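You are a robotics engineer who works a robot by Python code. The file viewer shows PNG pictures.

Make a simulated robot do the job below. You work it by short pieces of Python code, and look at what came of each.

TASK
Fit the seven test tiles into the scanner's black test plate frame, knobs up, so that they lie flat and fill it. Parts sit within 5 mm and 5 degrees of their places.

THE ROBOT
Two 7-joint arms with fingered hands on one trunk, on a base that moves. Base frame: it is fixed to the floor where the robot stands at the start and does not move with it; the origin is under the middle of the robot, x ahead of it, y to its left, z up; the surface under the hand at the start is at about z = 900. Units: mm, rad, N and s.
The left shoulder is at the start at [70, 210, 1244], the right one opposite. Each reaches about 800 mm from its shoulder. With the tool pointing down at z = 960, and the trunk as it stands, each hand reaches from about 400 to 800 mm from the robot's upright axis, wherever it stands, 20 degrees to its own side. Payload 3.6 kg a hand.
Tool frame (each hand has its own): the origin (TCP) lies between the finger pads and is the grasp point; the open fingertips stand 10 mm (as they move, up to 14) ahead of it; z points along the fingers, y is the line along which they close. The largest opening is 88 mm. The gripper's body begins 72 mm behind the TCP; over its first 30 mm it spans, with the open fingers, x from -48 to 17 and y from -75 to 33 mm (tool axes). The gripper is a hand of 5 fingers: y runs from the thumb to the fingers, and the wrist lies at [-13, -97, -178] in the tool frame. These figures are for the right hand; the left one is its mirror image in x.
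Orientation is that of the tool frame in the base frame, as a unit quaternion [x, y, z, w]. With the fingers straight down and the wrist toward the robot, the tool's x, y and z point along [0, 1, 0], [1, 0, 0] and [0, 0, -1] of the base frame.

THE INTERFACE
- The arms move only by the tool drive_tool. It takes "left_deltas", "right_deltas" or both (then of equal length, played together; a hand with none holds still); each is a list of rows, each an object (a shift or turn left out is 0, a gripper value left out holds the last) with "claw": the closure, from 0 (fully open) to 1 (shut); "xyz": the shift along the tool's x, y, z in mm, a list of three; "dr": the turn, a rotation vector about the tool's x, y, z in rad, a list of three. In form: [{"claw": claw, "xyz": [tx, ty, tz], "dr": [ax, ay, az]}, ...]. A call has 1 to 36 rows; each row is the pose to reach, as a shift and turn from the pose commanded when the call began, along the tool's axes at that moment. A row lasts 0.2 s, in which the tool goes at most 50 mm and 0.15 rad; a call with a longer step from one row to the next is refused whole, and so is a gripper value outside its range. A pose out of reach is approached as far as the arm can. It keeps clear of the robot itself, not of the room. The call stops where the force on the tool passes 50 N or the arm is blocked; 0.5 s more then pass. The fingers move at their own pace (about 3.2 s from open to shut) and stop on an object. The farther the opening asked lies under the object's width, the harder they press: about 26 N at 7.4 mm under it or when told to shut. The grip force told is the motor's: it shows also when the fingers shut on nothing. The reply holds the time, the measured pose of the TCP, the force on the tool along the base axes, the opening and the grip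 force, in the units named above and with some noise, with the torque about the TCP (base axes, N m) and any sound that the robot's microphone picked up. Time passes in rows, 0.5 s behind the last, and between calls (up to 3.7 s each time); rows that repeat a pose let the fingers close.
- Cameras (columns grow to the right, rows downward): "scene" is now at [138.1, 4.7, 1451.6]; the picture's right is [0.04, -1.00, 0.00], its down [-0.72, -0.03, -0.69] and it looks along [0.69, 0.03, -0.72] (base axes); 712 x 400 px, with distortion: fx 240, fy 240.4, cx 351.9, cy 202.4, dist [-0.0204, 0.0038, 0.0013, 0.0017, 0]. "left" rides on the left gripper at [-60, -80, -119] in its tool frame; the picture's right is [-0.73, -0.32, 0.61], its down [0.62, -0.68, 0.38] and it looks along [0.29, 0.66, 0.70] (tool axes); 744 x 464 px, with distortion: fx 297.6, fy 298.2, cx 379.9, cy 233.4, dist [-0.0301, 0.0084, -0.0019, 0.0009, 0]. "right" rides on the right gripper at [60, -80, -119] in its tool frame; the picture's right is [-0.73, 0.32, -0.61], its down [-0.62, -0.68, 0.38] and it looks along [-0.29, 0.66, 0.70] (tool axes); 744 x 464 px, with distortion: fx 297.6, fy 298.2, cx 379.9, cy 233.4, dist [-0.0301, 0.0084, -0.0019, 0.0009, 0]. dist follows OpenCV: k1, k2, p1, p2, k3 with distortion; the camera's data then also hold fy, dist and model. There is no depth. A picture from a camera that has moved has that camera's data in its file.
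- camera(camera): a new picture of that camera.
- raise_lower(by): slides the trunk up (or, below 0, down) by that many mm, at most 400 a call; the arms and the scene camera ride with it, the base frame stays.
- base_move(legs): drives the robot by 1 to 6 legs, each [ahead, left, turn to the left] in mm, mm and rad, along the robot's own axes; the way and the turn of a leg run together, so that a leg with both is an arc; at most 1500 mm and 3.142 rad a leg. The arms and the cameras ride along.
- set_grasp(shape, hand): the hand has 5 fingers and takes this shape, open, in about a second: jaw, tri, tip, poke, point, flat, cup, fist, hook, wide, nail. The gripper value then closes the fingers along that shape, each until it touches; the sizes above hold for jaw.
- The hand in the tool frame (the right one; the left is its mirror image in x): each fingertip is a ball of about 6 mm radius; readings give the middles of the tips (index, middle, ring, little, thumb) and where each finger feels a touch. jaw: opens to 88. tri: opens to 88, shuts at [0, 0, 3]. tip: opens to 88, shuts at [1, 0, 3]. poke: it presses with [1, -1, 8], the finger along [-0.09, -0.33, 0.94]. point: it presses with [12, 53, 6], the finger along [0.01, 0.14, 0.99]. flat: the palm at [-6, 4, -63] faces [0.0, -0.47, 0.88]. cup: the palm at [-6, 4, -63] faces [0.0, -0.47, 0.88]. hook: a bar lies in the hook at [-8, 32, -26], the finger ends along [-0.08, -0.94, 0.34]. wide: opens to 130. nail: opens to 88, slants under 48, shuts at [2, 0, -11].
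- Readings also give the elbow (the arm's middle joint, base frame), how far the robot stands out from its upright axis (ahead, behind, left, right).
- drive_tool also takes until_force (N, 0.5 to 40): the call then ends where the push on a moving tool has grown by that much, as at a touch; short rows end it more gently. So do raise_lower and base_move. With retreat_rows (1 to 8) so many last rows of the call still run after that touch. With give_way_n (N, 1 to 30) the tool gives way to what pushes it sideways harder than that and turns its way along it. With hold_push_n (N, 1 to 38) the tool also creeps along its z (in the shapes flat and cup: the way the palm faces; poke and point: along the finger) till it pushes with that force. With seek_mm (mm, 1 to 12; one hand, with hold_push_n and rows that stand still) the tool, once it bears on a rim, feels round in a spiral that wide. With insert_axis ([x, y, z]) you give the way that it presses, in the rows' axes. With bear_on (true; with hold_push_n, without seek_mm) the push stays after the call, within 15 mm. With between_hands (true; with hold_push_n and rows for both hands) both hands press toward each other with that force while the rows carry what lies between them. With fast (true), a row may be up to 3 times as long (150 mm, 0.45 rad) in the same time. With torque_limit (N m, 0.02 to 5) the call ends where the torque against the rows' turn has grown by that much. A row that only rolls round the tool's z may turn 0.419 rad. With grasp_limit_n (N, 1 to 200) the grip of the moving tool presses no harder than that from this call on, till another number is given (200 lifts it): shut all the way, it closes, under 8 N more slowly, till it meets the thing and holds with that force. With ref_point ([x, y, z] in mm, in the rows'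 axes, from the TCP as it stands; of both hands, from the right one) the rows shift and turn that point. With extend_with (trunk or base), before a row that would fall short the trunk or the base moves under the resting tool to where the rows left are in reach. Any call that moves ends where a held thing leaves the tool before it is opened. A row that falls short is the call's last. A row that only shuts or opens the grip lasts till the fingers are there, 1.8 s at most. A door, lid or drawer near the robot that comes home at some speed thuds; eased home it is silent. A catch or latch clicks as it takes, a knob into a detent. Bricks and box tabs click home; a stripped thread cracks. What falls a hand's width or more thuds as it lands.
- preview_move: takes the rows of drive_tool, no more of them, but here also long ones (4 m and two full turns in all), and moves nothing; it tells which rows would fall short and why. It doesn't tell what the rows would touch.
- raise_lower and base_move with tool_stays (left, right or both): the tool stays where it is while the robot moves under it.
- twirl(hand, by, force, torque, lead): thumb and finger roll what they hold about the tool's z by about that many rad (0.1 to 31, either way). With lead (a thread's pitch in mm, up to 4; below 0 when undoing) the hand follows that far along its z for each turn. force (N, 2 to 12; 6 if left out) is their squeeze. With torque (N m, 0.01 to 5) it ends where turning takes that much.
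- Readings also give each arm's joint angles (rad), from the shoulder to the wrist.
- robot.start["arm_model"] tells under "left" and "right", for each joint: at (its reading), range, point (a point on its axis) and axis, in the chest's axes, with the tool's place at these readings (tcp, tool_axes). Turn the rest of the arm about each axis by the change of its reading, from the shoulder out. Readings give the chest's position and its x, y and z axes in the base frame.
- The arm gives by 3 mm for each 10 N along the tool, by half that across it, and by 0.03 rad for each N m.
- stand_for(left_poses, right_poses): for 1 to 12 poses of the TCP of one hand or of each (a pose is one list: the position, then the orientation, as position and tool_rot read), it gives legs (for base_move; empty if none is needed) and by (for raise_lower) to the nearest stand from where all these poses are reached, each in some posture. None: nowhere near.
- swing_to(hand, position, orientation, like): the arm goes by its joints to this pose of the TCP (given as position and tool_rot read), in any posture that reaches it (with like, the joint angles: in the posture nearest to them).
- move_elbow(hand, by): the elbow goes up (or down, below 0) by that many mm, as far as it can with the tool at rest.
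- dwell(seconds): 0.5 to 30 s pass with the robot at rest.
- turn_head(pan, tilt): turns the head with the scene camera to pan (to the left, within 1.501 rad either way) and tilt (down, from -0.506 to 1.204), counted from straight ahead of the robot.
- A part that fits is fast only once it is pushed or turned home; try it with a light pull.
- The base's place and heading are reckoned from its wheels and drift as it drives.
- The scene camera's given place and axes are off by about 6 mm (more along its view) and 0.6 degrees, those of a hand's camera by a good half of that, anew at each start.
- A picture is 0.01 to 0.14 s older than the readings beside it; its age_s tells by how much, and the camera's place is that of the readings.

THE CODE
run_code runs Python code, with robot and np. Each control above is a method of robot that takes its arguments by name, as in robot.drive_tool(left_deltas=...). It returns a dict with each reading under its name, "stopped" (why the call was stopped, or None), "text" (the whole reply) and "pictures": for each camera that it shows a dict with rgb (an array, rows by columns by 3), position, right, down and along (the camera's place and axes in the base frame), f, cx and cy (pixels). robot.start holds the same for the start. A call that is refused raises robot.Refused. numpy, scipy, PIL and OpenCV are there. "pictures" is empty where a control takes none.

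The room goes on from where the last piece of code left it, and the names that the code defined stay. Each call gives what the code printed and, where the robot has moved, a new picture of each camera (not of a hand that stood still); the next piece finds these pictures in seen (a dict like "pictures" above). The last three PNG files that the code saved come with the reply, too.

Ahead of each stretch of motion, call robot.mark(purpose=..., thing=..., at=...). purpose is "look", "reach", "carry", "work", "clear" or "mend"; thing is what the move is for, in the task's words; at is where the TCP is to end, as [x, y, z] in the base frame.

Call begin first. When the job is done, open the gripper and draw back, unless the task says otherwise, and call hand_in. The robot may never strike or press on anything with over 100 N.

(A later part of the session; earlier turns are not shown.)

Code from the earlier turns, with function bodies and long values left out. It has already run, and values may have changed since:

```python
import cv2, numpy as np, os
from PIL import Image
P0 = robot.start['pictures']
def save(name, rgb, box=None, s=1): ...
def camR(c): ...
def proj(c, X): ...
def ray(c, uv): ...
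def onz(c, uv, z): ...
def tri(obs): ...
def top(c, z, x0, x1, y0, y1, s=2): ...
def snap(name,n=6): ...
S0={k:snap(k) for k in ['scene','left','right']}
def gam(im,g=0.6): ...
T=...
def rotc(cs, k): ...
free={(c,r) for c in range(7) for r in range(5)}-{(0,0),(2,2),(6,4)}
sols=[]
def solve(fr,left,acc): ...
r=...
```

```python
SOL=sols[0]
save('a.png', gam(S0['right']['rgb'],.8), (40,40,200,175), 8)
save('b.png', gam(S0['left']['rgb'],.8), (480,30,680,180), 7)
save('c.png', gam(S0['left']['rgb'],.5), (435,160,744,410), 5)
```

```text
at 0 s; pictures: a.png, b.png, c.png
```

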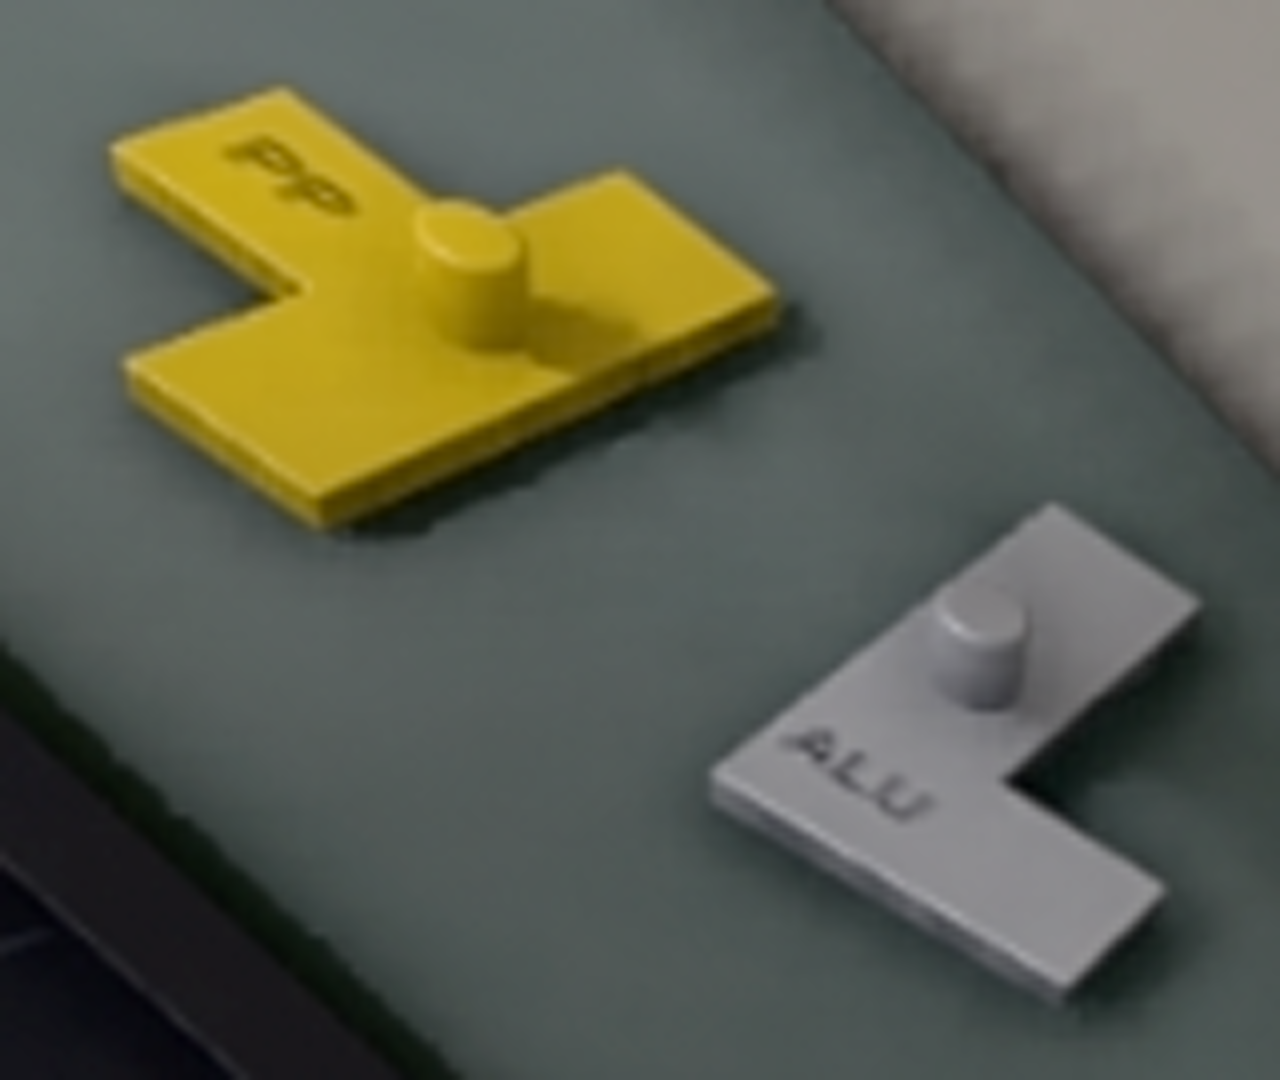

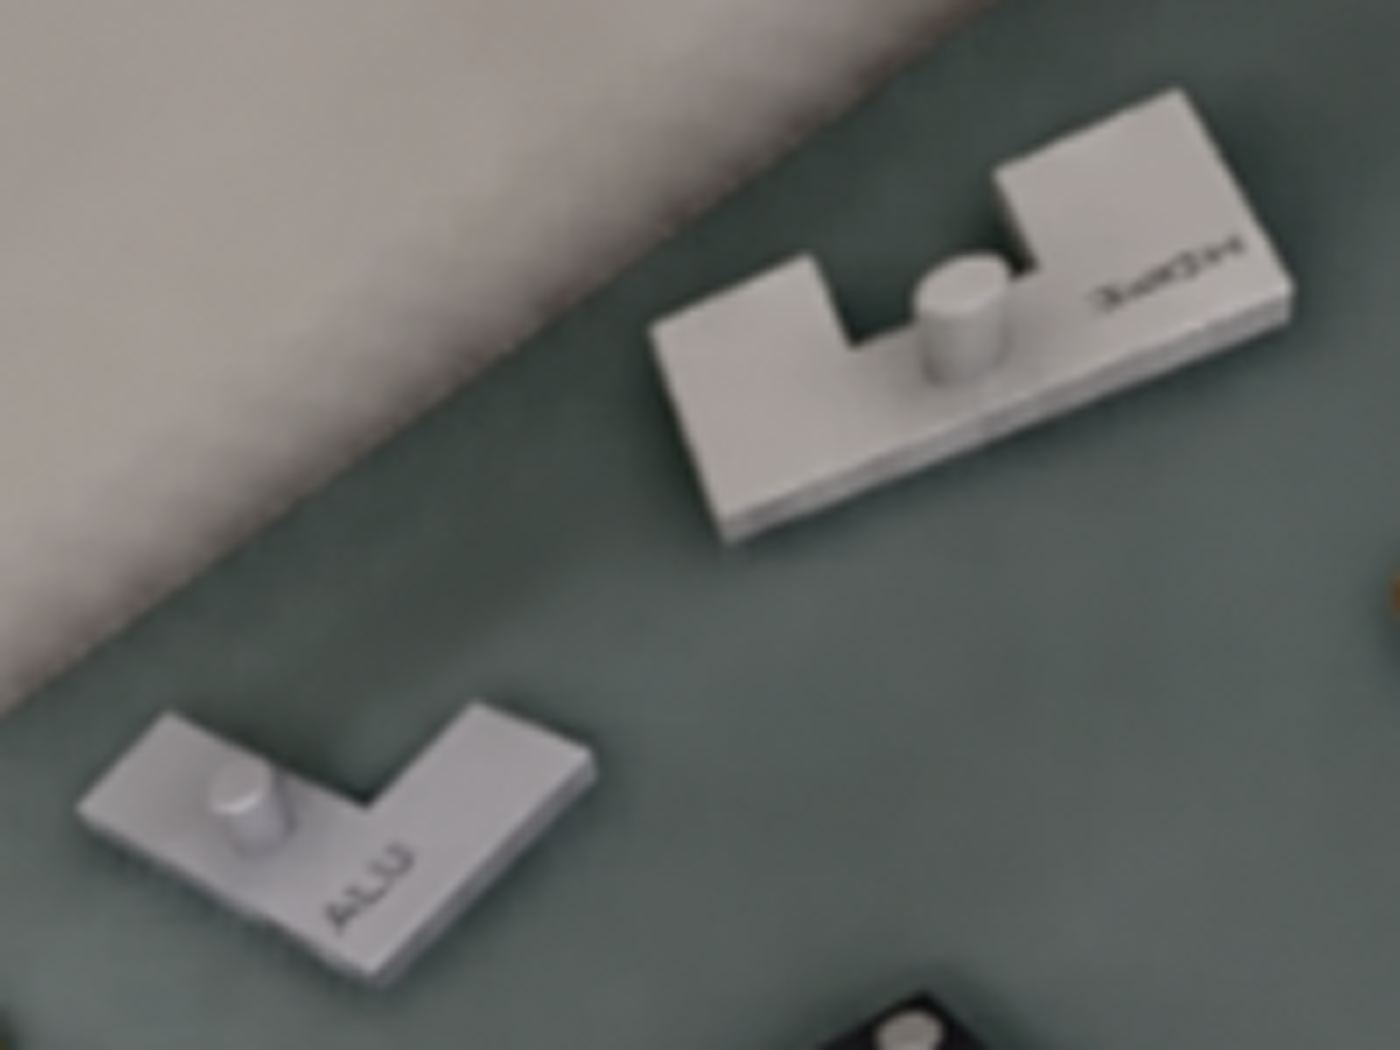

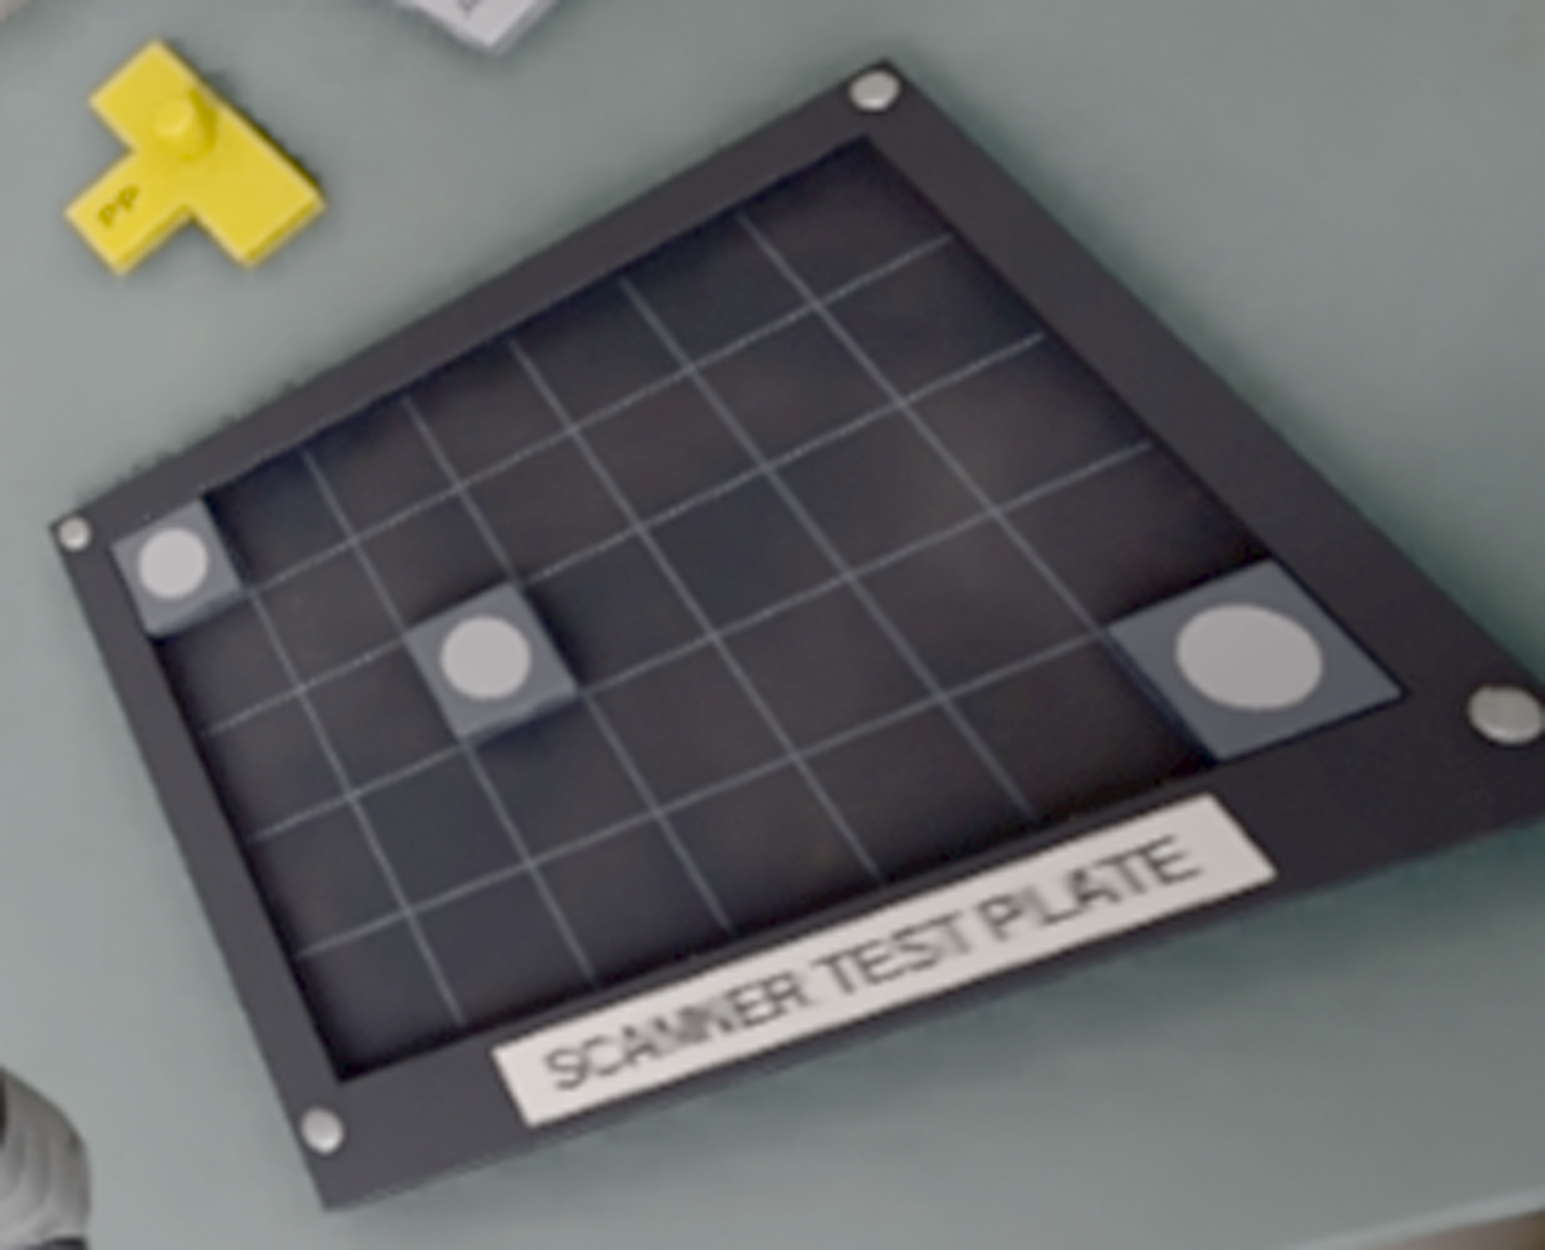

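```python
lib = r'''
import numpy as np, cv2
from scipy.spatial.transform import Rotation as Rot
from scipy.optimize import least_squares
from scipy.ndimage import map_coordinates, gaussian_filter1d
def Rz(a): c,s=np.cos(a),np.sin(a); return np.array([[c,-s,0],[s,c,0],[0,0,1.]])
def Rv(v): return cv2.Rodrigues(np.asarray(v,float))[0]
def outline(cells):
    # ccw polygon in cell units (x=-row,y=-col) with per-vertex inward offset direction
    S={(-r,-c) for c,r in cells}; E={}
    for x,y in S:
        if (x+1,y) not in S: E[(x+.5,y-.5)]=(x+.5,y+.5)
        if (x,y+1) not in S: E[(x+.5,y+.5)]=(x-.5,y+.5)
        if (x-1,y) not in S: E[(x-.5,y+.5)]=(x-.5,y-.5)
        if (x,y-1) not in S: E[(x-.5,y-.5)]=(x+.5,y-.5)
    p=min(E); L=[p]
    while E[L[-1]]!=p: L.append(E[L[-1]])
    L=np.array(L); V=[];O=[]
    for i in range(len(L)):
        a=L[i]-L[i-1]; b=L[(i+1)%len(L)]-L[i]
        if abs(a@b)<.5: V.append(L[i]); O.append(np.array([-a[1],a[0]])+np.array([-b[1],b[0]]))
    return np.array(V),np.array(O)
OUT={n:outline(c) for n,c in T.items()}
def ccam(v,P):
    c=dict(v); R=v['R0']; d=P['m_'+v['cam']]+P.get('v_'+v['id'],np.zeros(6))
    pos=v['position']+R.T@d[:3]; R2=Rv(d[3:]*1e-3).T@R
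    b=P.get('b_%d'%v.get('stand',0))
    if b is not None:
        Rb=Rz(b[2]*1e-3); pos=Rb@(pos-[500,150,0])+[500+b[0],150+b[1],0]; R2=R2@Rb.T
    c['position']=pos; c['right'],c['down'],c['along']=R2; c['R']=R2
    return c
def fproj(c,X):
    p=(X-c['position'])@c['R'].T
    z=np.maximum(p[:,2],1e-3); x=p[:,0]/z; y=p[:,1]/z
    k1,k2,p1,p2,k3=c['dist']; r2=x*x+y*y; d=1+k1*r2+k2*r2**2
    return np.stack([c['f']*(x*d+2*p1*x*y+p2*(r2+2*x*x))+c['cx'], c['fy']*(y*d+p1*(r2+2*y*y)+2*p2*x*y)+c['cy']],-1)
GK=['p','g','h','rk','hk','zf','hw','rd','gf','gb']
def gvec(P): return np.array([P[k][0] for k in GK])
def opose(key,P):
    q=P[key]
    if len(q)==3:
        z=P['zt'][0]+(P['zf'][0] if key.endswith('_in') else 0)
        return Rz(np.radians(q[2])),np.array([q[0],q[1],z])
    return Rv(np.radians([q[4],q[5],0]))@Rz(np.radians(q[2])),np.array([q[0],q[1],q[3]])
def W(key,A,P):
    R,t=opose(key,P); return (A@gvec(P))@R.T+t
def mk(**kw):
    A=np.zeros((3,len(GK)))
    for k,v in kw.items(): A[:len(v),GK.index(k)]=v
    return A
Z=[0,0,1]
def hidden(key,P,c,X,eps=0.6):
    # is the segment from X to the camera cut by this tile?
    n=key.split('_')[0]; R,t=opose(key,P); o=R.T@(c['position']-t); L=(X-t)@R
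    V,O=OUT[n]; poly=(V*P['p'][0]+O*(P['g'][0]+eps)).astype(np.float32); h=P['h'][0]
    from matplotlib.path import Path
    return None
def inpoly(poly,q):
    x,y=q[:,0],q[:,1]; ins=np.zeros(len(q),bool)
    for i in range(len(poly)):
        a,b=poly[i-1],poly[i]
        if a[1]!=b[1]: ins^=((a[1]>y)!=(b[1]>y))&(x<(b[0]-a[0])*(y-a[1])/(b[1]-a[1])+a[0])
    return ins
def hidden(key,P,c,X,eps=0.3,knob=True):
    n=key.split('_')[0]; R,t=opose(key,P); o=R.T@(c['position']-t); L=(X-t)@R
    V,O=OUT[n]; poly=V*P['p'][0]+O*(P['g'][0]+eps); h=P['h'][0]; H=np.zeros(len(X),bool)
    D=(o-L); D=D/D[:,2:3]
    for z in np.linspace(0,h,5):
        s=z-L[:,2]; H|=(s>0.2)&inpoly(poly,L+D*s[:,None])
    if knob:
        for z in np.linspace(h,h+P['hk'][0],10):
            s=z-L[:,2]; q=L+D*s[:,None]; H|=(s>-0.2)&(np.hypot(q[:,0],q[:,1])<P['rk'][0]+2.5)
    return H
def tile_samples(key,P,c,step=2.5):
    n=key.split('_')[0]; V,O=OUT[n]; R,t=opose(key,P); o=R.T@(c['position']-t); p=P['p'][0]; S=[]
    inn=key.endswith('_in')
    for i in range(len(V)):
        a,b=V[i],V[(i+1)%len(V)]; oa,ob=O[i],O[(i+1)%len(V)]; Ln=np.linalg.norm(b-a)*p; d=(b-a)/np.linalg.norm(b-a); nn=np.array([d[1],-d[0]])
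        for s in np.arange(4,Ln-3.9,step)/Ln:
            q=a+(b-a)*s; side=(o[:2]-q*p)@nn>-P['g'][0]
            if side and inn: continue
            S.append((mk(p=q,g=oa+(ob-oa)*s,h=[0,0,0 if side else 1]),[d[0],d[1],0],[nn[0],nn[1],0],'bot' if side else 'top'))
    return S
def frame_samples(P,c):
    S=[]
    blocks=[(0,0),(2,2),(6,4)]
    def loc(col,row): return [2-row,3-col]
    def nearblock(col,row): return any(abs(col-a)<.8 and abs(row-b)<.8 for a,b in blocks)
    for col in np.arange(.5,6,1):
        for r0 in range(5):
            for dr in np.linspace(-.3,.3,5):
                row=r0+dr
                if -.2<row<4.2 and not nearblock(col,row): S.append((mk(p=loc(col,row),zf=Z),[1,0,0],[0,1,0],'line'))
    for row in np.arange(.5,4,1):
        for c0 in range(7):
            for dc in np.linspace(-.3,.3,5):
                col=c0+dc
                if -.2<col<6.2 and not nearblock(col,row): S.append((mk(p=loc(col,row),zf=Z),[0,1,0],[1,0,0],'line'))
    for b in blocks:
        for a in np.arange(24)*np.pi/12:
            S.append((mk(p=loc(*b),rd=[np.cos(a),np.sin(a)],zf=Z,hw=Z),[-np.sin(a),np.cos(a),0],[np.cos(a),np.sin(a),0],'disc'))
    return S
def score(n,rgb):
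    r,g,b=rgb[...,0],rgb[...,1],rgb[...,2]
    return dict(green=g-r,yellow=(r+g)/2-.5*b,blue=b-r,red=r-g,brown=r-.8*b,alu=(r+b)/2,white=(r+b)/2,frame=(r+g+b)/3)[n]
def measure(v,key,P,rng=3.):
    c=ccam(v,P); n=key.split('_')[0]
    S=frame_samples(P,c) if n=='frame' else tile_samples(key,P,c)
    A=np.array([s[0] for s in S]); R,t=opose(key,P); X=W(key,A,P); kind=np.array([s[3] for s in S])
    uv=fproj(c,X); tg=fproj(c,X+np.array([s[1] for s in S])@R.T*.2)-uv; tg/=np.linalg.norm(tg,axis=1,keepdims=True)+1e-12
    nr=np.c_[tg[:,1],-tg[:,0]]; nr*=np.sign(np.sum(nr*(fproj(c,X+np.array([s[2] for s in S])@R.T*.2)-uv),1))[:,None]
    Hh,Ww=v['rgb'].shape[:2]; m=rng+3
    ok=(uv[:,0]>m)&(uv[:,0]<Ww-m-1)&(uv[:,1]>m)&(uv[:,1]<Hh-m-1)&(((X-c['position'])@c['along'])>20)
    for k2 in v['objs']:
        if k2.startswith('frame'): continue
        ok&=~hidden(k2,P,c,X,eps=.3 if k2==key else -3)
    if v.get('mask') is not None:
        ui=np.clip(np.round(uv),0,[Ww-1,Hh-1]).astype(int); ok&=~v['mask'][ui[:,1],ui[:,0]]
    if not ok.any(): return None
    A,uv,nr,tg,kind=A[ok],uv[ok],nr[ok],tg[ok],kind[ok]
    im=score(n,v['rgb'].astype(float)); ts=np.arange(-rng-2,rng+2.01,.25); pr=0
    for o in(-1,0,1):
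        q=uv[:,None]+nr[:,None]*ts[None,:,None]+tg[:,None]*o
        pr=pr+map_coordinates(im,[q[...,1],q[...,0]],order=1,mode='nearest')/3
    e=-gaussian_filter1d(pr,2.5,axis=1,order=1,mode='nearest')*4
    pm=pr-pr.mean(1,keepdims=True)
    l=-gaussian_filter1d(pm,3.5,axis=1,order=2,mode='nearest')*16
    e=np.where((kind=='line')[:,None],l,e); e[:,np.abs(ts)>rng]=-1e3
    i=e.argmax(1); ar=np.arange(len(i)); a,b,d=e[ar,i-1],e[ar,i],e[ar,i+1]
    good=(a>-999)&(d>-999)&(b>np.where(kind=='line',1.0,4.0))
    tt=ts[i]+.25*.5*(a-d)/(a-2*b+d-1e-9)
    if good.sum()<3: return None
    return dict(v=v,key=key,A=A[good],uv=(uv+nr*tt[:,None])[good],nr=nr[good],kind=kind[good])
def resid(m,P,c=None):
    if c is None: c=ccam(m['v'],P)
    return np.sum((fproj(c,W(m['key'],m['A'],P))-m['uv'])*m['nr'],1)
def fit(Ms,P,keys,PRI,extra=None,sig=0.5):
    sz=[len(P[k]) for k in keys]; ix=np.cumsum([0]+sz)
    def un(x):
        Q=dict(P)
        for k,a,b in zip(keys,ix[:-1],ix[1:]): Q[k]=x[a:b]
        return Q
    def f(x):
        Q=un(x); cc={}; r=[]
        for m in Ms:
            i=m['v']['id']
            if i not in cc: cc[i]=ccam(m['v'],Q)
            e=resid(m,Q,cc[i])/sig; r.append(np.sign(e)*np.sqrt(np.log1p(e*e))*m['v'].get('w',1))
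        for k in keys:
            if k in PRI: r.append((Q[k]-PRI[k][0])/PRI[k][1])
        if extra: r.append(extra(Q))
        return np.concatenate(r)
    s=least_squares(f,np.concatenate([P[k] for k in keys]),method='lm',diff_step=None,max_nfev=40*(ix[-1]+1),xtol=1e-7,ftol=1e-6)
    P.update(un(s.x.copy()))
    cov=np.linalg.pinv(s.jac.T@s.jac); sd=np.sqrt(np.diag(cov))
    return {k:sd[a:b] for k,a,b in zip(keys,ix[:-1],ix[1:])}
def draw(v,P,box=None,s=3,keys=None,Ms=(),g=.7):
    c=ccam(v,P); Hh,Ww=v['rgb'].shape[:2]; box=box or (0,0,Ww,Hh)
    im=cv2.resize(gam(v['rgb'],g)[box[1]:box[3],box[0]:box[2]],None,fx=s,fy=s,interpolation=cv2.INTER_CUBIC)
    def px(uv): return np.round(np.clip(((uv-box[:2]+.5)*s-.5),-2e4,2e4)*16).astype(np.int32)
    def pl(L,R,t,col,closed=True):
        L=np.asarray(L,float)
        if closed: L=np.r_[L,L[:1]]
        L=np.concatenate([np.linspace(L[i],L[i+1],5) for i in range(len(L)-1)]); X=L@R.T+t
        pc=(X-c['position'])@c['R'].T
        if (pc[:,2]<10).any(): return
        cv2.polylines(im,[px(fproj(c,X))],False,col,1,cv2.LINE_AA,4)
    a=np.arange(16)*np.pi/8; p=P['p'][0]
    for k in (keys if keys is not None else v['objs']):
        R,t=opose(k,P); n=k.split('_')[0]
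        if n=='frame':
            z=P['zf'][0]+P['hw'][0]; e=P['gf'][0]
            pl([[sx*(2.5*p+e),sy*(3.5*p+e),z] for sx,sy in[(1,1),(1,-1),(-1,-1),(-1,1)]],R,t,(0,255,255))
            for cc,rr in[(0,0),(2,2),(6,4)]: pl([[(2-rr+sx/2)*p,(3-cc+sy/2)*p,z] for sx,sy in[(1,1),(1,-1),(-1,-1),(-1,1)]],R,t,(0,255,255))
        else:
            V,O=OUT[n]; q=V*p+O*P['g'][0]; pl(np.c_[q,np.full(len(q),P['h'][0])],R,t,(255,0,255))
            for z in(P['h'][0],P['h'][0]+P['hk'][0]): pl(np.c_[P['rk'][0]*np.cos(a),P['rk'][0]*np.sin(a),np.full(16,z)],R,t,(255,0,255))
    for m in Ms:
        if m['v'] is v:
            for q in px(m['uv']): cv2.circle(im,tuple(int(i) for i in q),20,(255,255,255),-1,cv2.LINE_AA,4)
    return im
VIEWS={}
def addview(c,cam,id,objs,mask=None,w=1):
    v=dict(c); v.update(cam=cam,id=id,objs=list(objs),R0=camR(c),mask=mask,w=w,stand=STAND); v['position']=np.array(c['position'],float)
    P['v_'+id]=np.zeros(6); PRI['v_'+id]=(np.zeros(6),np.array([.3,.3,.3,1.5,1.5,1.5])); VIEWS[id]=v; return v
def meas_all(vs,rng,keys=None):
    return [m for v in vs for k in v['objs'] if keys is None or k in keys for m in [measure(v,k,P,rng)] if m]
def show(keys,sd=None):
    for k in keys: print(k,np.round(P[k],2),'' if sd is None or k not in sd else np.round(sd[k],2))
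'''
exec(lib)
np.set_printoptions(suppress=True,linewidth=160)
STAND=0
A_=lambda *a: np.array(a,float)
P=dict(p=A_(28.5),g=A_(.6),h=A_(6),rk=A_(7),hk=A_(20),zf=A_(3),hw=A_(6),rd=A_(9.7),gf=A_(.5),gb=A_(0),zt=A_(899))
PRI=dict(h=(6,2),g=(.6,1),zf=(3,3),hw=(6,3),zt=(900,8))
for k in['left','right']: P['m_'+k]=np.zeros(6); PRI['m_'+k]=(np.zeros(6),A_(2,2,3,4,4,4))
P['m_scene']=np.zeros(6); PRI['m_scene']=(np.zeros(6),A_(4,4,6,7,7,7))
def t2w(u,v): return [820-v/2,460-u/2]
init=dict(
 left=dict(green=(90,407,-14),yellow=(476,279,2),alu=(638,268,8),white=(919,305,-28),frame=(473,631,-8.7)),
 right=dict(yellow=(464,268,2),alu=(626,257,8),white=(902,297,-28),blue=(1188,329,-4),brown=(963,517,-16),red=(866,817,31)),
 scene=dict(green=(115,423,-14),yellow=(488,293,2),alu=(647,283,8),white=(920,322,-28),blue=(1194,350,-4),brown=(972,535,-16),red=(880,832,31),frame=(480,634,-8.7)))
Ms=[]
for cam in ['scene','left','right']:
    v=addview(S0[cam],cam,cam+'0',init[cam],w=.5 if cam=='scene' else 1)
    for k,(a,b,th) in init[cam].items():
        P[k]=A_(*t2w(a,b),th)
        for rg in(3,2):
            m=measure(v,k,P,rg); fit([m],P,[k],PRI)
        Ms.append(m); print(cam,k,np.round(P[k],1),len(m['uv']),np.round(resid(m,P).std(),2))
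keys=list(T)+['frame','p','g','h','zf','hw','rd','zt','m_left','m_right','m_scene']
sd=fit(Ms,P,keys,PRI,sig=3)
VIEWS['right0']['objs'].append('frame')
for it in range(2):
    Ms=meas_all(VIEWS.values(),2); sd=fit(Ms,P,keys,PRI)
show(keys,sd)
for m in Ms: print(m['v']['id'],m['key'],len(m['uv']),np.round(resid(m,P).std(),2))
save('a.png',draw(VIEWS['left0'],P,(372,0,744,420),3))
save('b.png',draw(VIEWS['right0'],P,(0,30,372,440),3))
```

```text
Traceback (most recent call last):
  File "code5", line 211, in <module>
    m=measure(v,k,P,rg); fit([m],P,[k],PRI)
KeyError: 'yellow'
at 0 s; pictures: none, as the robot has not moved
```

```python
for k,(a,b,th) in init['scene'].items(): P[k]=A_(*t2w(a,b),th)
Ms=[]
for cam in ['scene','left','right']:
    v=addview(S0[cam],cam,cam+'0',init[cam],w=.5 if cam=='scene' else 1)
    for k,(a,b,th) in init[cam].items():
        P[k]=A_(*t2w(a,b),th)
        for rg in(3,2):
            m=measure(v,k,P,rg); fit([m],P,[k],PRI)
        Ms.append(m); print(cam,k,np.round(P[k],1),len(m['uv']),np.round(resid(m,P).std(),2))
keys=list(T)+['frame','p','g','h','zf','hw','rd','zt','m_left','m_right','m_scene']
sd=fit(Ms,P,keys,PRI,sig=3)
VIEWS['right0']['objs'].append('frame')
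for it in range(2):
    Ms=meas_all(VIEWS.values(),2); sd=fit(Ms,P,keys,PRI)
show(keys,sd)
for m in Ms: print(m['v']['id'],m['key'],len(m['uv']),np.round(resid(m,P).std(),2))
save('a.png',draw(VIEWS['left0'],P,(372,0,744,420),3))
save('b.png',draw(VIEWS['right0'],P,(0,30,372,440),3))
```

```text
scene green [609.9 406.1 -12.9] 89 0.35
scene yellow [675.4 217.4   3. ] 91 0.23
scene alu [683.4 138.    7.6] 98 0.39
scene white [661.1   3.6 -28.8] 105 0.24
scene blue [ 644.4 -136.1   -6.8] 111 0.12
scene brown [552.  -27.2 -16.6] 109 0.18
scene red [405.7  22.4  30.9] 99 0.24
scene frame [500.7 217.9  -9.1] 292 0.54
left green [617.5 416.2 -14.8] 90 0.33
left yellow [680.5 222.3   2.2] 94 0.1
left alu [686.8 140.7   7.6] 80 0.54
left white [665.7   3.9 -28.7] 106 0.38
left frame [503.3 223.   -9. ] 294 0.32
right yellow [686.1 227.7   2.3] 83 0.13
right alu [691.6 147.4   8.8] 75 0.68
right white [671.9   9.8 -28.4] 110 0.38
right blue [ 654.6 -132.9   -6.1] 112 0.1
right brown [560.6 -21.7 -17. ] 112 0.13
right red [412.   29.2  30.5] 78 0.17
green [615.76 415.22 -14.69] [2.99 3.28 0.37]
yellow [677.75 224.37   2.36] [3.34 1.98 0.23]
alu [683.15 144.71   8.45] [3.37 1.67 0.25]
white [663.44   9.8  -28.37] [3.22 1.73 0.22]
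blue [ 646.28 -129.7    -6.1 ] [3.13 2.49 0.25]
brown [554.48 -21.1  -17.01] [2.45 1.75 0.19]
red [408.99  28.62  30.64] [1.8  1.51 0.2 ]
frame [502.88 225.08  -8.92] [2.18 1.85 0.15]
p [27.76] [0.24]
g [0.61] [0.06]
h [6.67] [0.26]
zf [5.24] [0.41]
hw [7.17] [0.3]
rd [9.01] [0.1]
zt [904.23] [3.96]
m_left [-1.8  -1.3   2.26 -2.93  0.17  0.67] [1.64 1.63 2.03 2.36 1.89 2.04]
m_right [-1.96  3.83  0.27  1.84 -4.33  2.37] [1.68 1.51 2.03 2.1  2.15 2.03]
m_scene [-0.71 -7.43 -3.74 -1.44 -7.77  4.8 ] [1.99 2.13 2.97 2.57 2.53 2.12]
scene0 green 85 0.27
scene0 yellow 83 0.23
scene0 alu 94 0.38
scene0 white 99 0.17
scene0 blue 104 0.12
scene0 brown 102 0.1
scene0 red 95 0.2
scene0 frame 294 0.16
left0 green 86 0.34
left0 yellow 87 0.17
left0 alu 70 0.47
left0 white 100 0.29
left0 frame 294 0.09
right0 yellow 77 0.16
right0 alu 78 0.85
right0 white 104 0.37
right0 blue 104 0.11
right0 brown 104 0.11
right0 red 74 0.17
right0 frame 27 0.1
at 0 s; pictures: a.png, b.png
```

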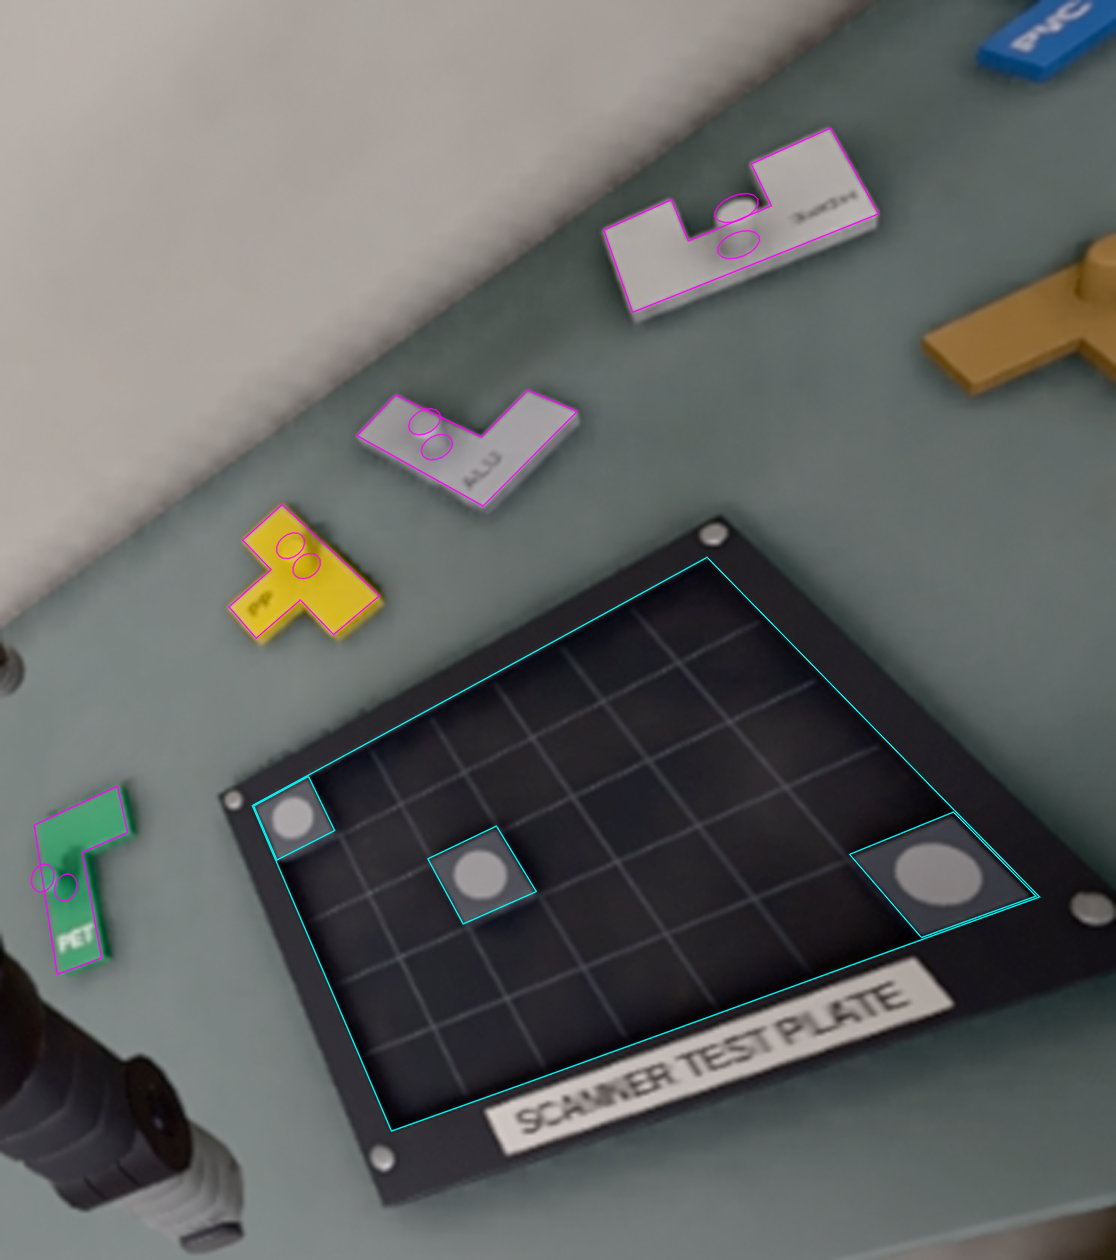

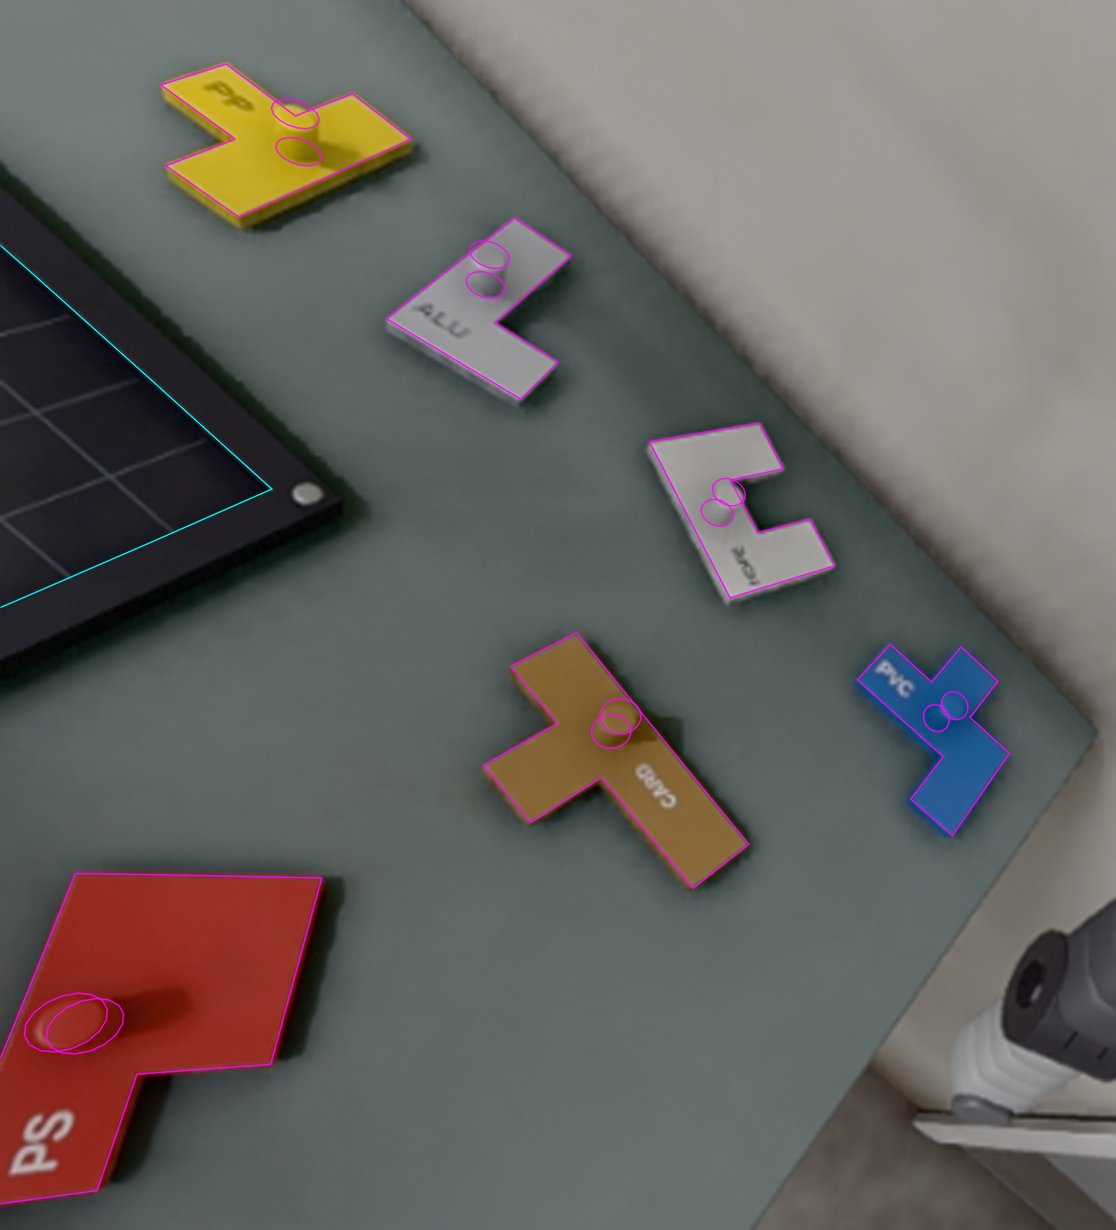

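```python
P['rk']=A_(6.3);P['hk']=A_(15.5)
AM=robot.start['arm_model']
def fk(arm,q,full=False):
    m=AM[arm]; R=np.eye(3); t=np.zeros(3); ax=[];pt=[]
    for i in range(7):
        a=np.array(m['axis'][i]); a=a/np.linalg.norm(a); p=np.array(m['point'][i])
        ax.append(R@a); pt.append(R@p+t)
        Ri=Rv(a*(q[i]-m['at'][i])); t=t+R@(p-Ri@p); R=R@Ri
    x=R@np.array(m['tcp'])+t; Rt=R@np.array(m['tool_axes']).T
    return (x,Rt,np.array(ax),np.array(pt)) if full else (x,Rt)
RD=np.array([[0,1,0],[1,0,0],[0,0,-1.]]).T
def Ryaw(d): return Rz(np.radians(d))@RD
def rvec(R): return Rot.from_matrix(R).as_rotvec()
def ik(arm,x,R,q0,n=60,center=.05):
    rg=np.array(AM[arm]['range']); lo,hi=rg[:,0],rg[:,1]; q=np.array(q0,float); mid=(lo+hi)/2; hw=(hi-lo)/2
    for it in range(n):
        p,Rt,ax,pt=fk(arm,q,True); e=np.r_[(x-p)/300,cv2.Rodrigues(R@Rt.T)[0].ravel()]
        J=np.r_[np.cross(ax,p-pt).T/300,ax.T]
        act=np.ones(7,bool)
        for _ in range(3):
            Ja=J*act; Ji=Ja.T@np.linalg.inv(Ja@Ja.T+1e-4*np.eye(6))
            dq=Ji@e+(np.eye(7)-Ji@Ja)@(-((q-mid)/hw)**7*act)*(center*4 if it<n-6 else 0)
            bad=((q<=lo)&(dq<0))|((q>=hi)&(dq>0))
            if not (bad&act).any(): break
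            act&=~bad
        s=np.abs(dq).max(); q=np.clip(q+dq*min(1,.4/(s+1e-9)),lo,hi)
        if s<1e-3: break
    p,Rt=fk(arm,q); err=np.linalg.norm(p-x)+300*np.linalg.norm(cv2.Rodrigues(R@Rt.T)[0])
    return q,err,np.minimum(q-lo,hi-q).min()
def target(n):
    k,(c,r),_=SOL[n]; R,t=opose('frame',P); p=P['p'][0]
    X=R@[(2-r)*p,(3-c)*p,0]+t
    return np.array([X[0],X[1],P['frame'][2]+90*k])
wrap=lambda a:(a+180)%360-180
for n in T: print(n,np.round(P[n],1),np.round(target(n),1),round(wrap(target(n)[2]-P[n][2]),1))
def yawrange(arm,X,chest):
    q0,e,m=ik(arm,X-chest,Ryaw(30 if arm=='right' else -30),AM[arm]['at'],100)
    y0=30 if arm=='right' else -30
    if e>1: return None
    out=[]
    for s in(-1,1):
        q=q0;y=y0
        while abs(y)<260:
            q2,e,m=ik(arm,X-chest,Ryaw(y+s*5),q,20)
            if e>1: break
            q=q2;y+=s*5
        out.append(y)
    return out
import time;t0=time.time()
for ch in [(3,0,1243),(3,0,1400),(3,0,1100),(80,120,1243),(80,120,1400)]:
    print(ch)
    for arm in['left','right']:
        print(' ',arm,{n:(yawrange(arm,A_(*P[n][:2],920),A_(*ch)),yawrange(arm,A_(*target(n)[:2],925),A_(*ch))) for n in T})
print(time.time()-t0)
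```

```text
green [615.8 415.2 -14.7] [538.9 275.6  -8.9] 5.8
yellow [677.7 224.4   2.4] [530.3 220.8  -8.9] -11.3
alu [683.2 144.7   8.4] [515.8 307.4  -8.9] -17.4
white [663.4   9.8 -28.4] [549.1 161.6 171.1] -160.6
blue [ 646.3 -129.7   -6.1] [494.3 170.2  -8.9] -2.8
brown [554.5 -21.1 -17. ] [452.3 261.1 171.1] -171.9
red [409.   28.6  30.6] [471.2 202.  261.1] -129.6
(3, 0, 1243)
  left {'green': (None, [-65, 35]), 'yellow': (None, [-65, 10]), 'alu': (None, [-75, 55]), 'white': (None, None), 'blue': (None, [-75, -10]), 'brown': (None, [-115, 55]), 'red': (None, [-95, 15])}
  right {'green': (None, None), 'yellow': (None, [5, 90]), 'alu': (None, None), 'white': ([-40, 65], [-20, 100]), 'blue': ([-80, 85], [-20, 125]), 'brown': ([-80, 130], [15, 105]), 'red': ([-85, 230], [-10, 125])}
(3, 0, 1400)
  left {'green': (None, None), 'yellow': (None, None), 'alu': (None, None), 'white': (None, None), 'blue': (None, None), 'brown': (None, None), 'red': (None, None)}
  right {'green': (None, None), 'yellow': (None, None), 'alu': (None, None), 'white': (None, [10, 55]), 'blue': ([-45, 45], [-5, 90]), 'brown': ([-70, 95], None), 'red': ([-40, 190], [5, 90])}
(3, 0, 1100)
  left {'green': ([-45, 85], [-110, 70]), 'yellow': (None, [-120, 55]), 'alu': (None, [-110, 80]), 'white': (None, [-100, 35]), 'blue': (None, [-130, 40]), 'brown': (None, [-140, 75]), 'red': ([-110, -25], [-140, 50])}
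  right {'green': (None, None), 'yellow': (None, [0, 100]), 'alu': (None, None), 'white': ([-50, 75], [-25, 110]), 'blue': ([-75, 90], [-25, 130]), 'brown': ([-75, 125], [15, 115]), 'red': ([-90, 175], [-10, 130])}
(80, 120, 1243)
  left {'green': ([-60, 35], [-85, -10]), 'yellow': (None, None), 'alu': (None, [-110, 10]), 'white': (None, None), 'blue': (None, None), 'brown': (None, [-120, -20]), 'red': (None, None)}
  right {'green': (None, [-25, 145]), 'yellow': ([-35, 85], [-45, 160]), 'alu': ([-60, 100], [-10, 145]), 'white': ([-90, 120], [-75, 165]), 'blue': ([-110, 115], [-75, 195]), 'brown': ([-110, 180], [-15, 180]), 'red': ([25, 260], [-50, 195])}
(80, 120, 1400)
  left {'green': (None, None), 'yellow': (None, None), 'alu': (None, None), 'white': (None, None), 'blue': (None, None), 'brown': (None, None), 'red': (None, None)}
  right {'green': (None, [-25, 110]), 'yellow': (None, [-30, 130]), 'alu': ([-25, 60], [-10, 110]), 'white': ([-75, 80], [-70, 135]), 'blue': ([-105, 80], [-35, 175]), 'brown': ([-120, 170], [-20, 160]), 'red': ([-60, 260], [-30, 175])}
6.106837511062622
at 0 s; pictures: none, as the robot has not moved
```

```python
def ik(arm,x,R,q0,n=60,center=.05):
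    rg=np.array(AM[arm]['range']); lo,hi=rg[:,0].copy(),rg[:,1].copy(); lo[3]=.35; q=np.array(q0,float); mid=(lo+hi)/2; hw=(hi-lo)/2
    for it in range(n):
        p,Rt,ax,pt=fk(arm,q,True); e=np.r_[(x-p)/300,cv2.Rodrigues(R@Rt.T)[0].ravel()]
        J=np.r_[np.cross(ax,p-pt).T/300,ax.T]
        nv=np.linalg.svd(J)[2][-1]
        dq=J.T@np.linalg.solve(J@J.T+1e-5*np.eye(6),e)+nv*(nv@(-((q-mid)/hw)**7))*(center*4 if it<n-5 else 0)
        bad=((q<=lo)&(dq<0))|((q>=hi)&(dq>0))
        if bad.any():
            Ja=J*~bad; dq=Ja.T@np.linalg.solve(Ja@Ja.T+1e-4*np.eye(6),e)
        s=np.abs(dq).max(); q=np.clip(q+dq*min(1,.3/(s+1e-9)),lo,hi)
        if s<1e-3: break
    p,Rt=fk(arm,q); err=np.linalg.norm(p-x)+300*np.linalg.norm(cv2.Rodrigues(R@Rt.T)[0])
    return q,err,np.minimum(q-lo,hi-q).min()
def yawrange(arm,X,chest):
    d=X-chest-[67,210 if arm=='left' else -210,0]; y0=5*round(np.degrees(np.arctan2(d[1],d[0]))/5)+(20 if arm=='right' else -20)
    q0,e,m=ik(arm,X-chest,Ryaw(y0),AM[arm]['at'],100)
    if e>1: return None
    out=[]
    for s in(-1,1):
        q=q0;y=y0
        while abs(y)<260:
            q2,e,m=ik(arm,X-chest,Ryaw(y+s*5),q,20)
            if e>1: break
            q=q2;y+=s*5
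        out.append(y)
    return out
for ch in [(3,0,1243),(3,0,1150),(80,0,1243),(80,120,1243),(60,250,1243),(100,300,1243),(100,300,1300)]:
    print(ch)
    for arm in['left','right']:
        print(' ',arm,{n:(yawrange(arm,A_(*P[n][:2],920),A_(*ch)),yawrange(arm,A_(*target(n)[:2],925),A_(*ch))) for n in T})
c=ccam(VIEWS['scene0'],P)
print('table corners',onz(c,[[120,263],[432,332],[430,198],[213,171]],901))
print('legs',onz(c,[[383,378],[247,343],[232,339],[124,310],[468,320]],0))
save('a.png',gam(S0['scene']['rgb'],.7),None,2)
```

```text
(3, 0, 1243)
  left {'green': (None, [-65, 35]), 'yellow': (None, [-65, 10]), 'alu': (None, [-75, 55]), 'white': (None, None), 'blue': (None, [-75, -10]), 'brown': (None, [-115, 55]), 'red': (None, [-95, 15])}
  right {'green': (None, None), 'yellow': (None, [5, 90]), 'alu': (None, None), 'white': ([-40, 65], [-20, 100]), 'blue': ([-80, 85], [-20, 125]), 'brown': ([-80, 130], [15, 105]), 'red': ([-85, 230], [-10, 125])}
(3, 0, 1150)
  left {'green': ([-30, 70], [-95, 70]), 'yellow': (None, [-100, 55]), 'alu': (None, [-110, 85]), 'white': (None, [-85, 20]), 'blue': (None, [-120, 40]), 'brown': (None, [-150, 75]), 'red': ([-90, -45], [-140, 50])}
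  right {'green': (None, None), 'yellow': (None, [0, 100]), 'alu': (None, None), 'white': ([-50, 75], [-25, 110]), 'blue': ([-75, 95], [-25, 130]), 'brown': ([-80, 130], [15, 110]), 'red': ([-95, 185], [-10, 130])}
(80, 0, 1243)
  left {'green': ([-40, 70], [-110, 60]), 'yellow': (None, [-110, 30]), 'alu': (None, [-130, 90]), 'white': (None, [-85, -10]), 'blue': (None, [-115, 0]), 'brown': (None, [-175, 65]), 'red': (None, [-135, 20])}
  right {'green': (None, [30, 90]), 'yellow': (None, [0, 125]), 'alu': ([-15, 70], None), 'white': ([-70, 110], [-25, 140]), 'blue': ([-95, 125], [-15, 160]), 'brown': ([-105, 170], [20, 130]), 'red': ([-40, 260], [0, 155])}
(80, 120, 1243)
  left {'green': ([-60, 35], [-85, -10]), 'yellow': (None, None), 'alu': (None, [-110, 10]), 'white': (None, None), 'blue': (None, None), 'brown': (None, [-120, -20]), 'red': (None, None)}
  right {'green': (None, [-25, 145]), 'yellow': ([-35, 85], [-45, 160]), 'alu': ([-60, 95], [-10, 145]), 'white': ([-90, 120], [-75, 165]), 'blue': ([-110, 115], [-75, 195]), 'brown': ([-110, 180], [-15, 180]), 'red': ([25, 260], [-50, 195])}
(60, 250, 1243)
  left {'green': (None, None), 'yellow': (None, None), 'alu': (None, None), 'white': (None, None), 'blue': (None, None), 'brown': (None, None), 'red': (None, None)}
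  right {'green': ([-20, 90], [-85, 160]), 'yellow': ([-70, 95], [-105, 175]), 'alu': ([-80, 95], [-70, 165]), 'white': ([-100, 100], [-110, 165]), 'blue': ([-115, 80], [-95, 230]), 'brown': ([-125, 145], [-80, 245]), 'red': ([10, 260], [-90, 245])}
(100, 300, 1243)
  left {'green': (None, None), 'yellow': (None, None), 'alu': (None, None), 'white': (None, None), 'blue': (None, None), 'brown': (None, None), 'red': (None, None)}
  right {'green': ([-40, 125], [-100, 200]), 'yellow': ([-85, 120], [-90, 235]), 'alu': ([-95, 115], [-95, 230]), 'white': ([-110, 110], [-95, 225]), 'blue': ([-120, 80], [-60, 255]), 'brown': ([-120, 155], [-45, 260]), 'red': (None, [-50, 260])}
(100, 300, 1300)
  left {'green': (None, None), 'yellow': (None, None), 'alu': (None, None), 'white': (None, None), 'blue': (None, None), 'brown': (None, None), 'red': (None, None)}
  right {'green': ([-40, 115], [-95, 225]), 'yellow': ([-85, 110], [-75, 240]), 'alu': ([-100, 110], [-85, 235]), 'white': ([-120, 105], [-85, 225]), 'blue': ([-130, 75], [-60, 260]), 'brown': ([-120, 190], [-40, 260]), 'red': ([-25, 260], [-45, 260])}
table corners [[ 431.41545783  644.64701785  901.        ]
 [ 302.86908009 -152.58420299  901.        ]
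 [ 708.02470394 -219.69374805  901.        ]
 [ 822.30901223  566.34699186  901.        ]]
legs [[ 341.70098661 -126.63056938    0.        ]
 [ 461.79994841  606.96994953    0.        ]
 [ 476.72951333  697.29719197    0.        ]
 [ 594.88301561 1419.86954655   -0.        ]
 [ 636.3492438  -625.4671374     0.        ]]
at 0 s; pictures: a.png
```

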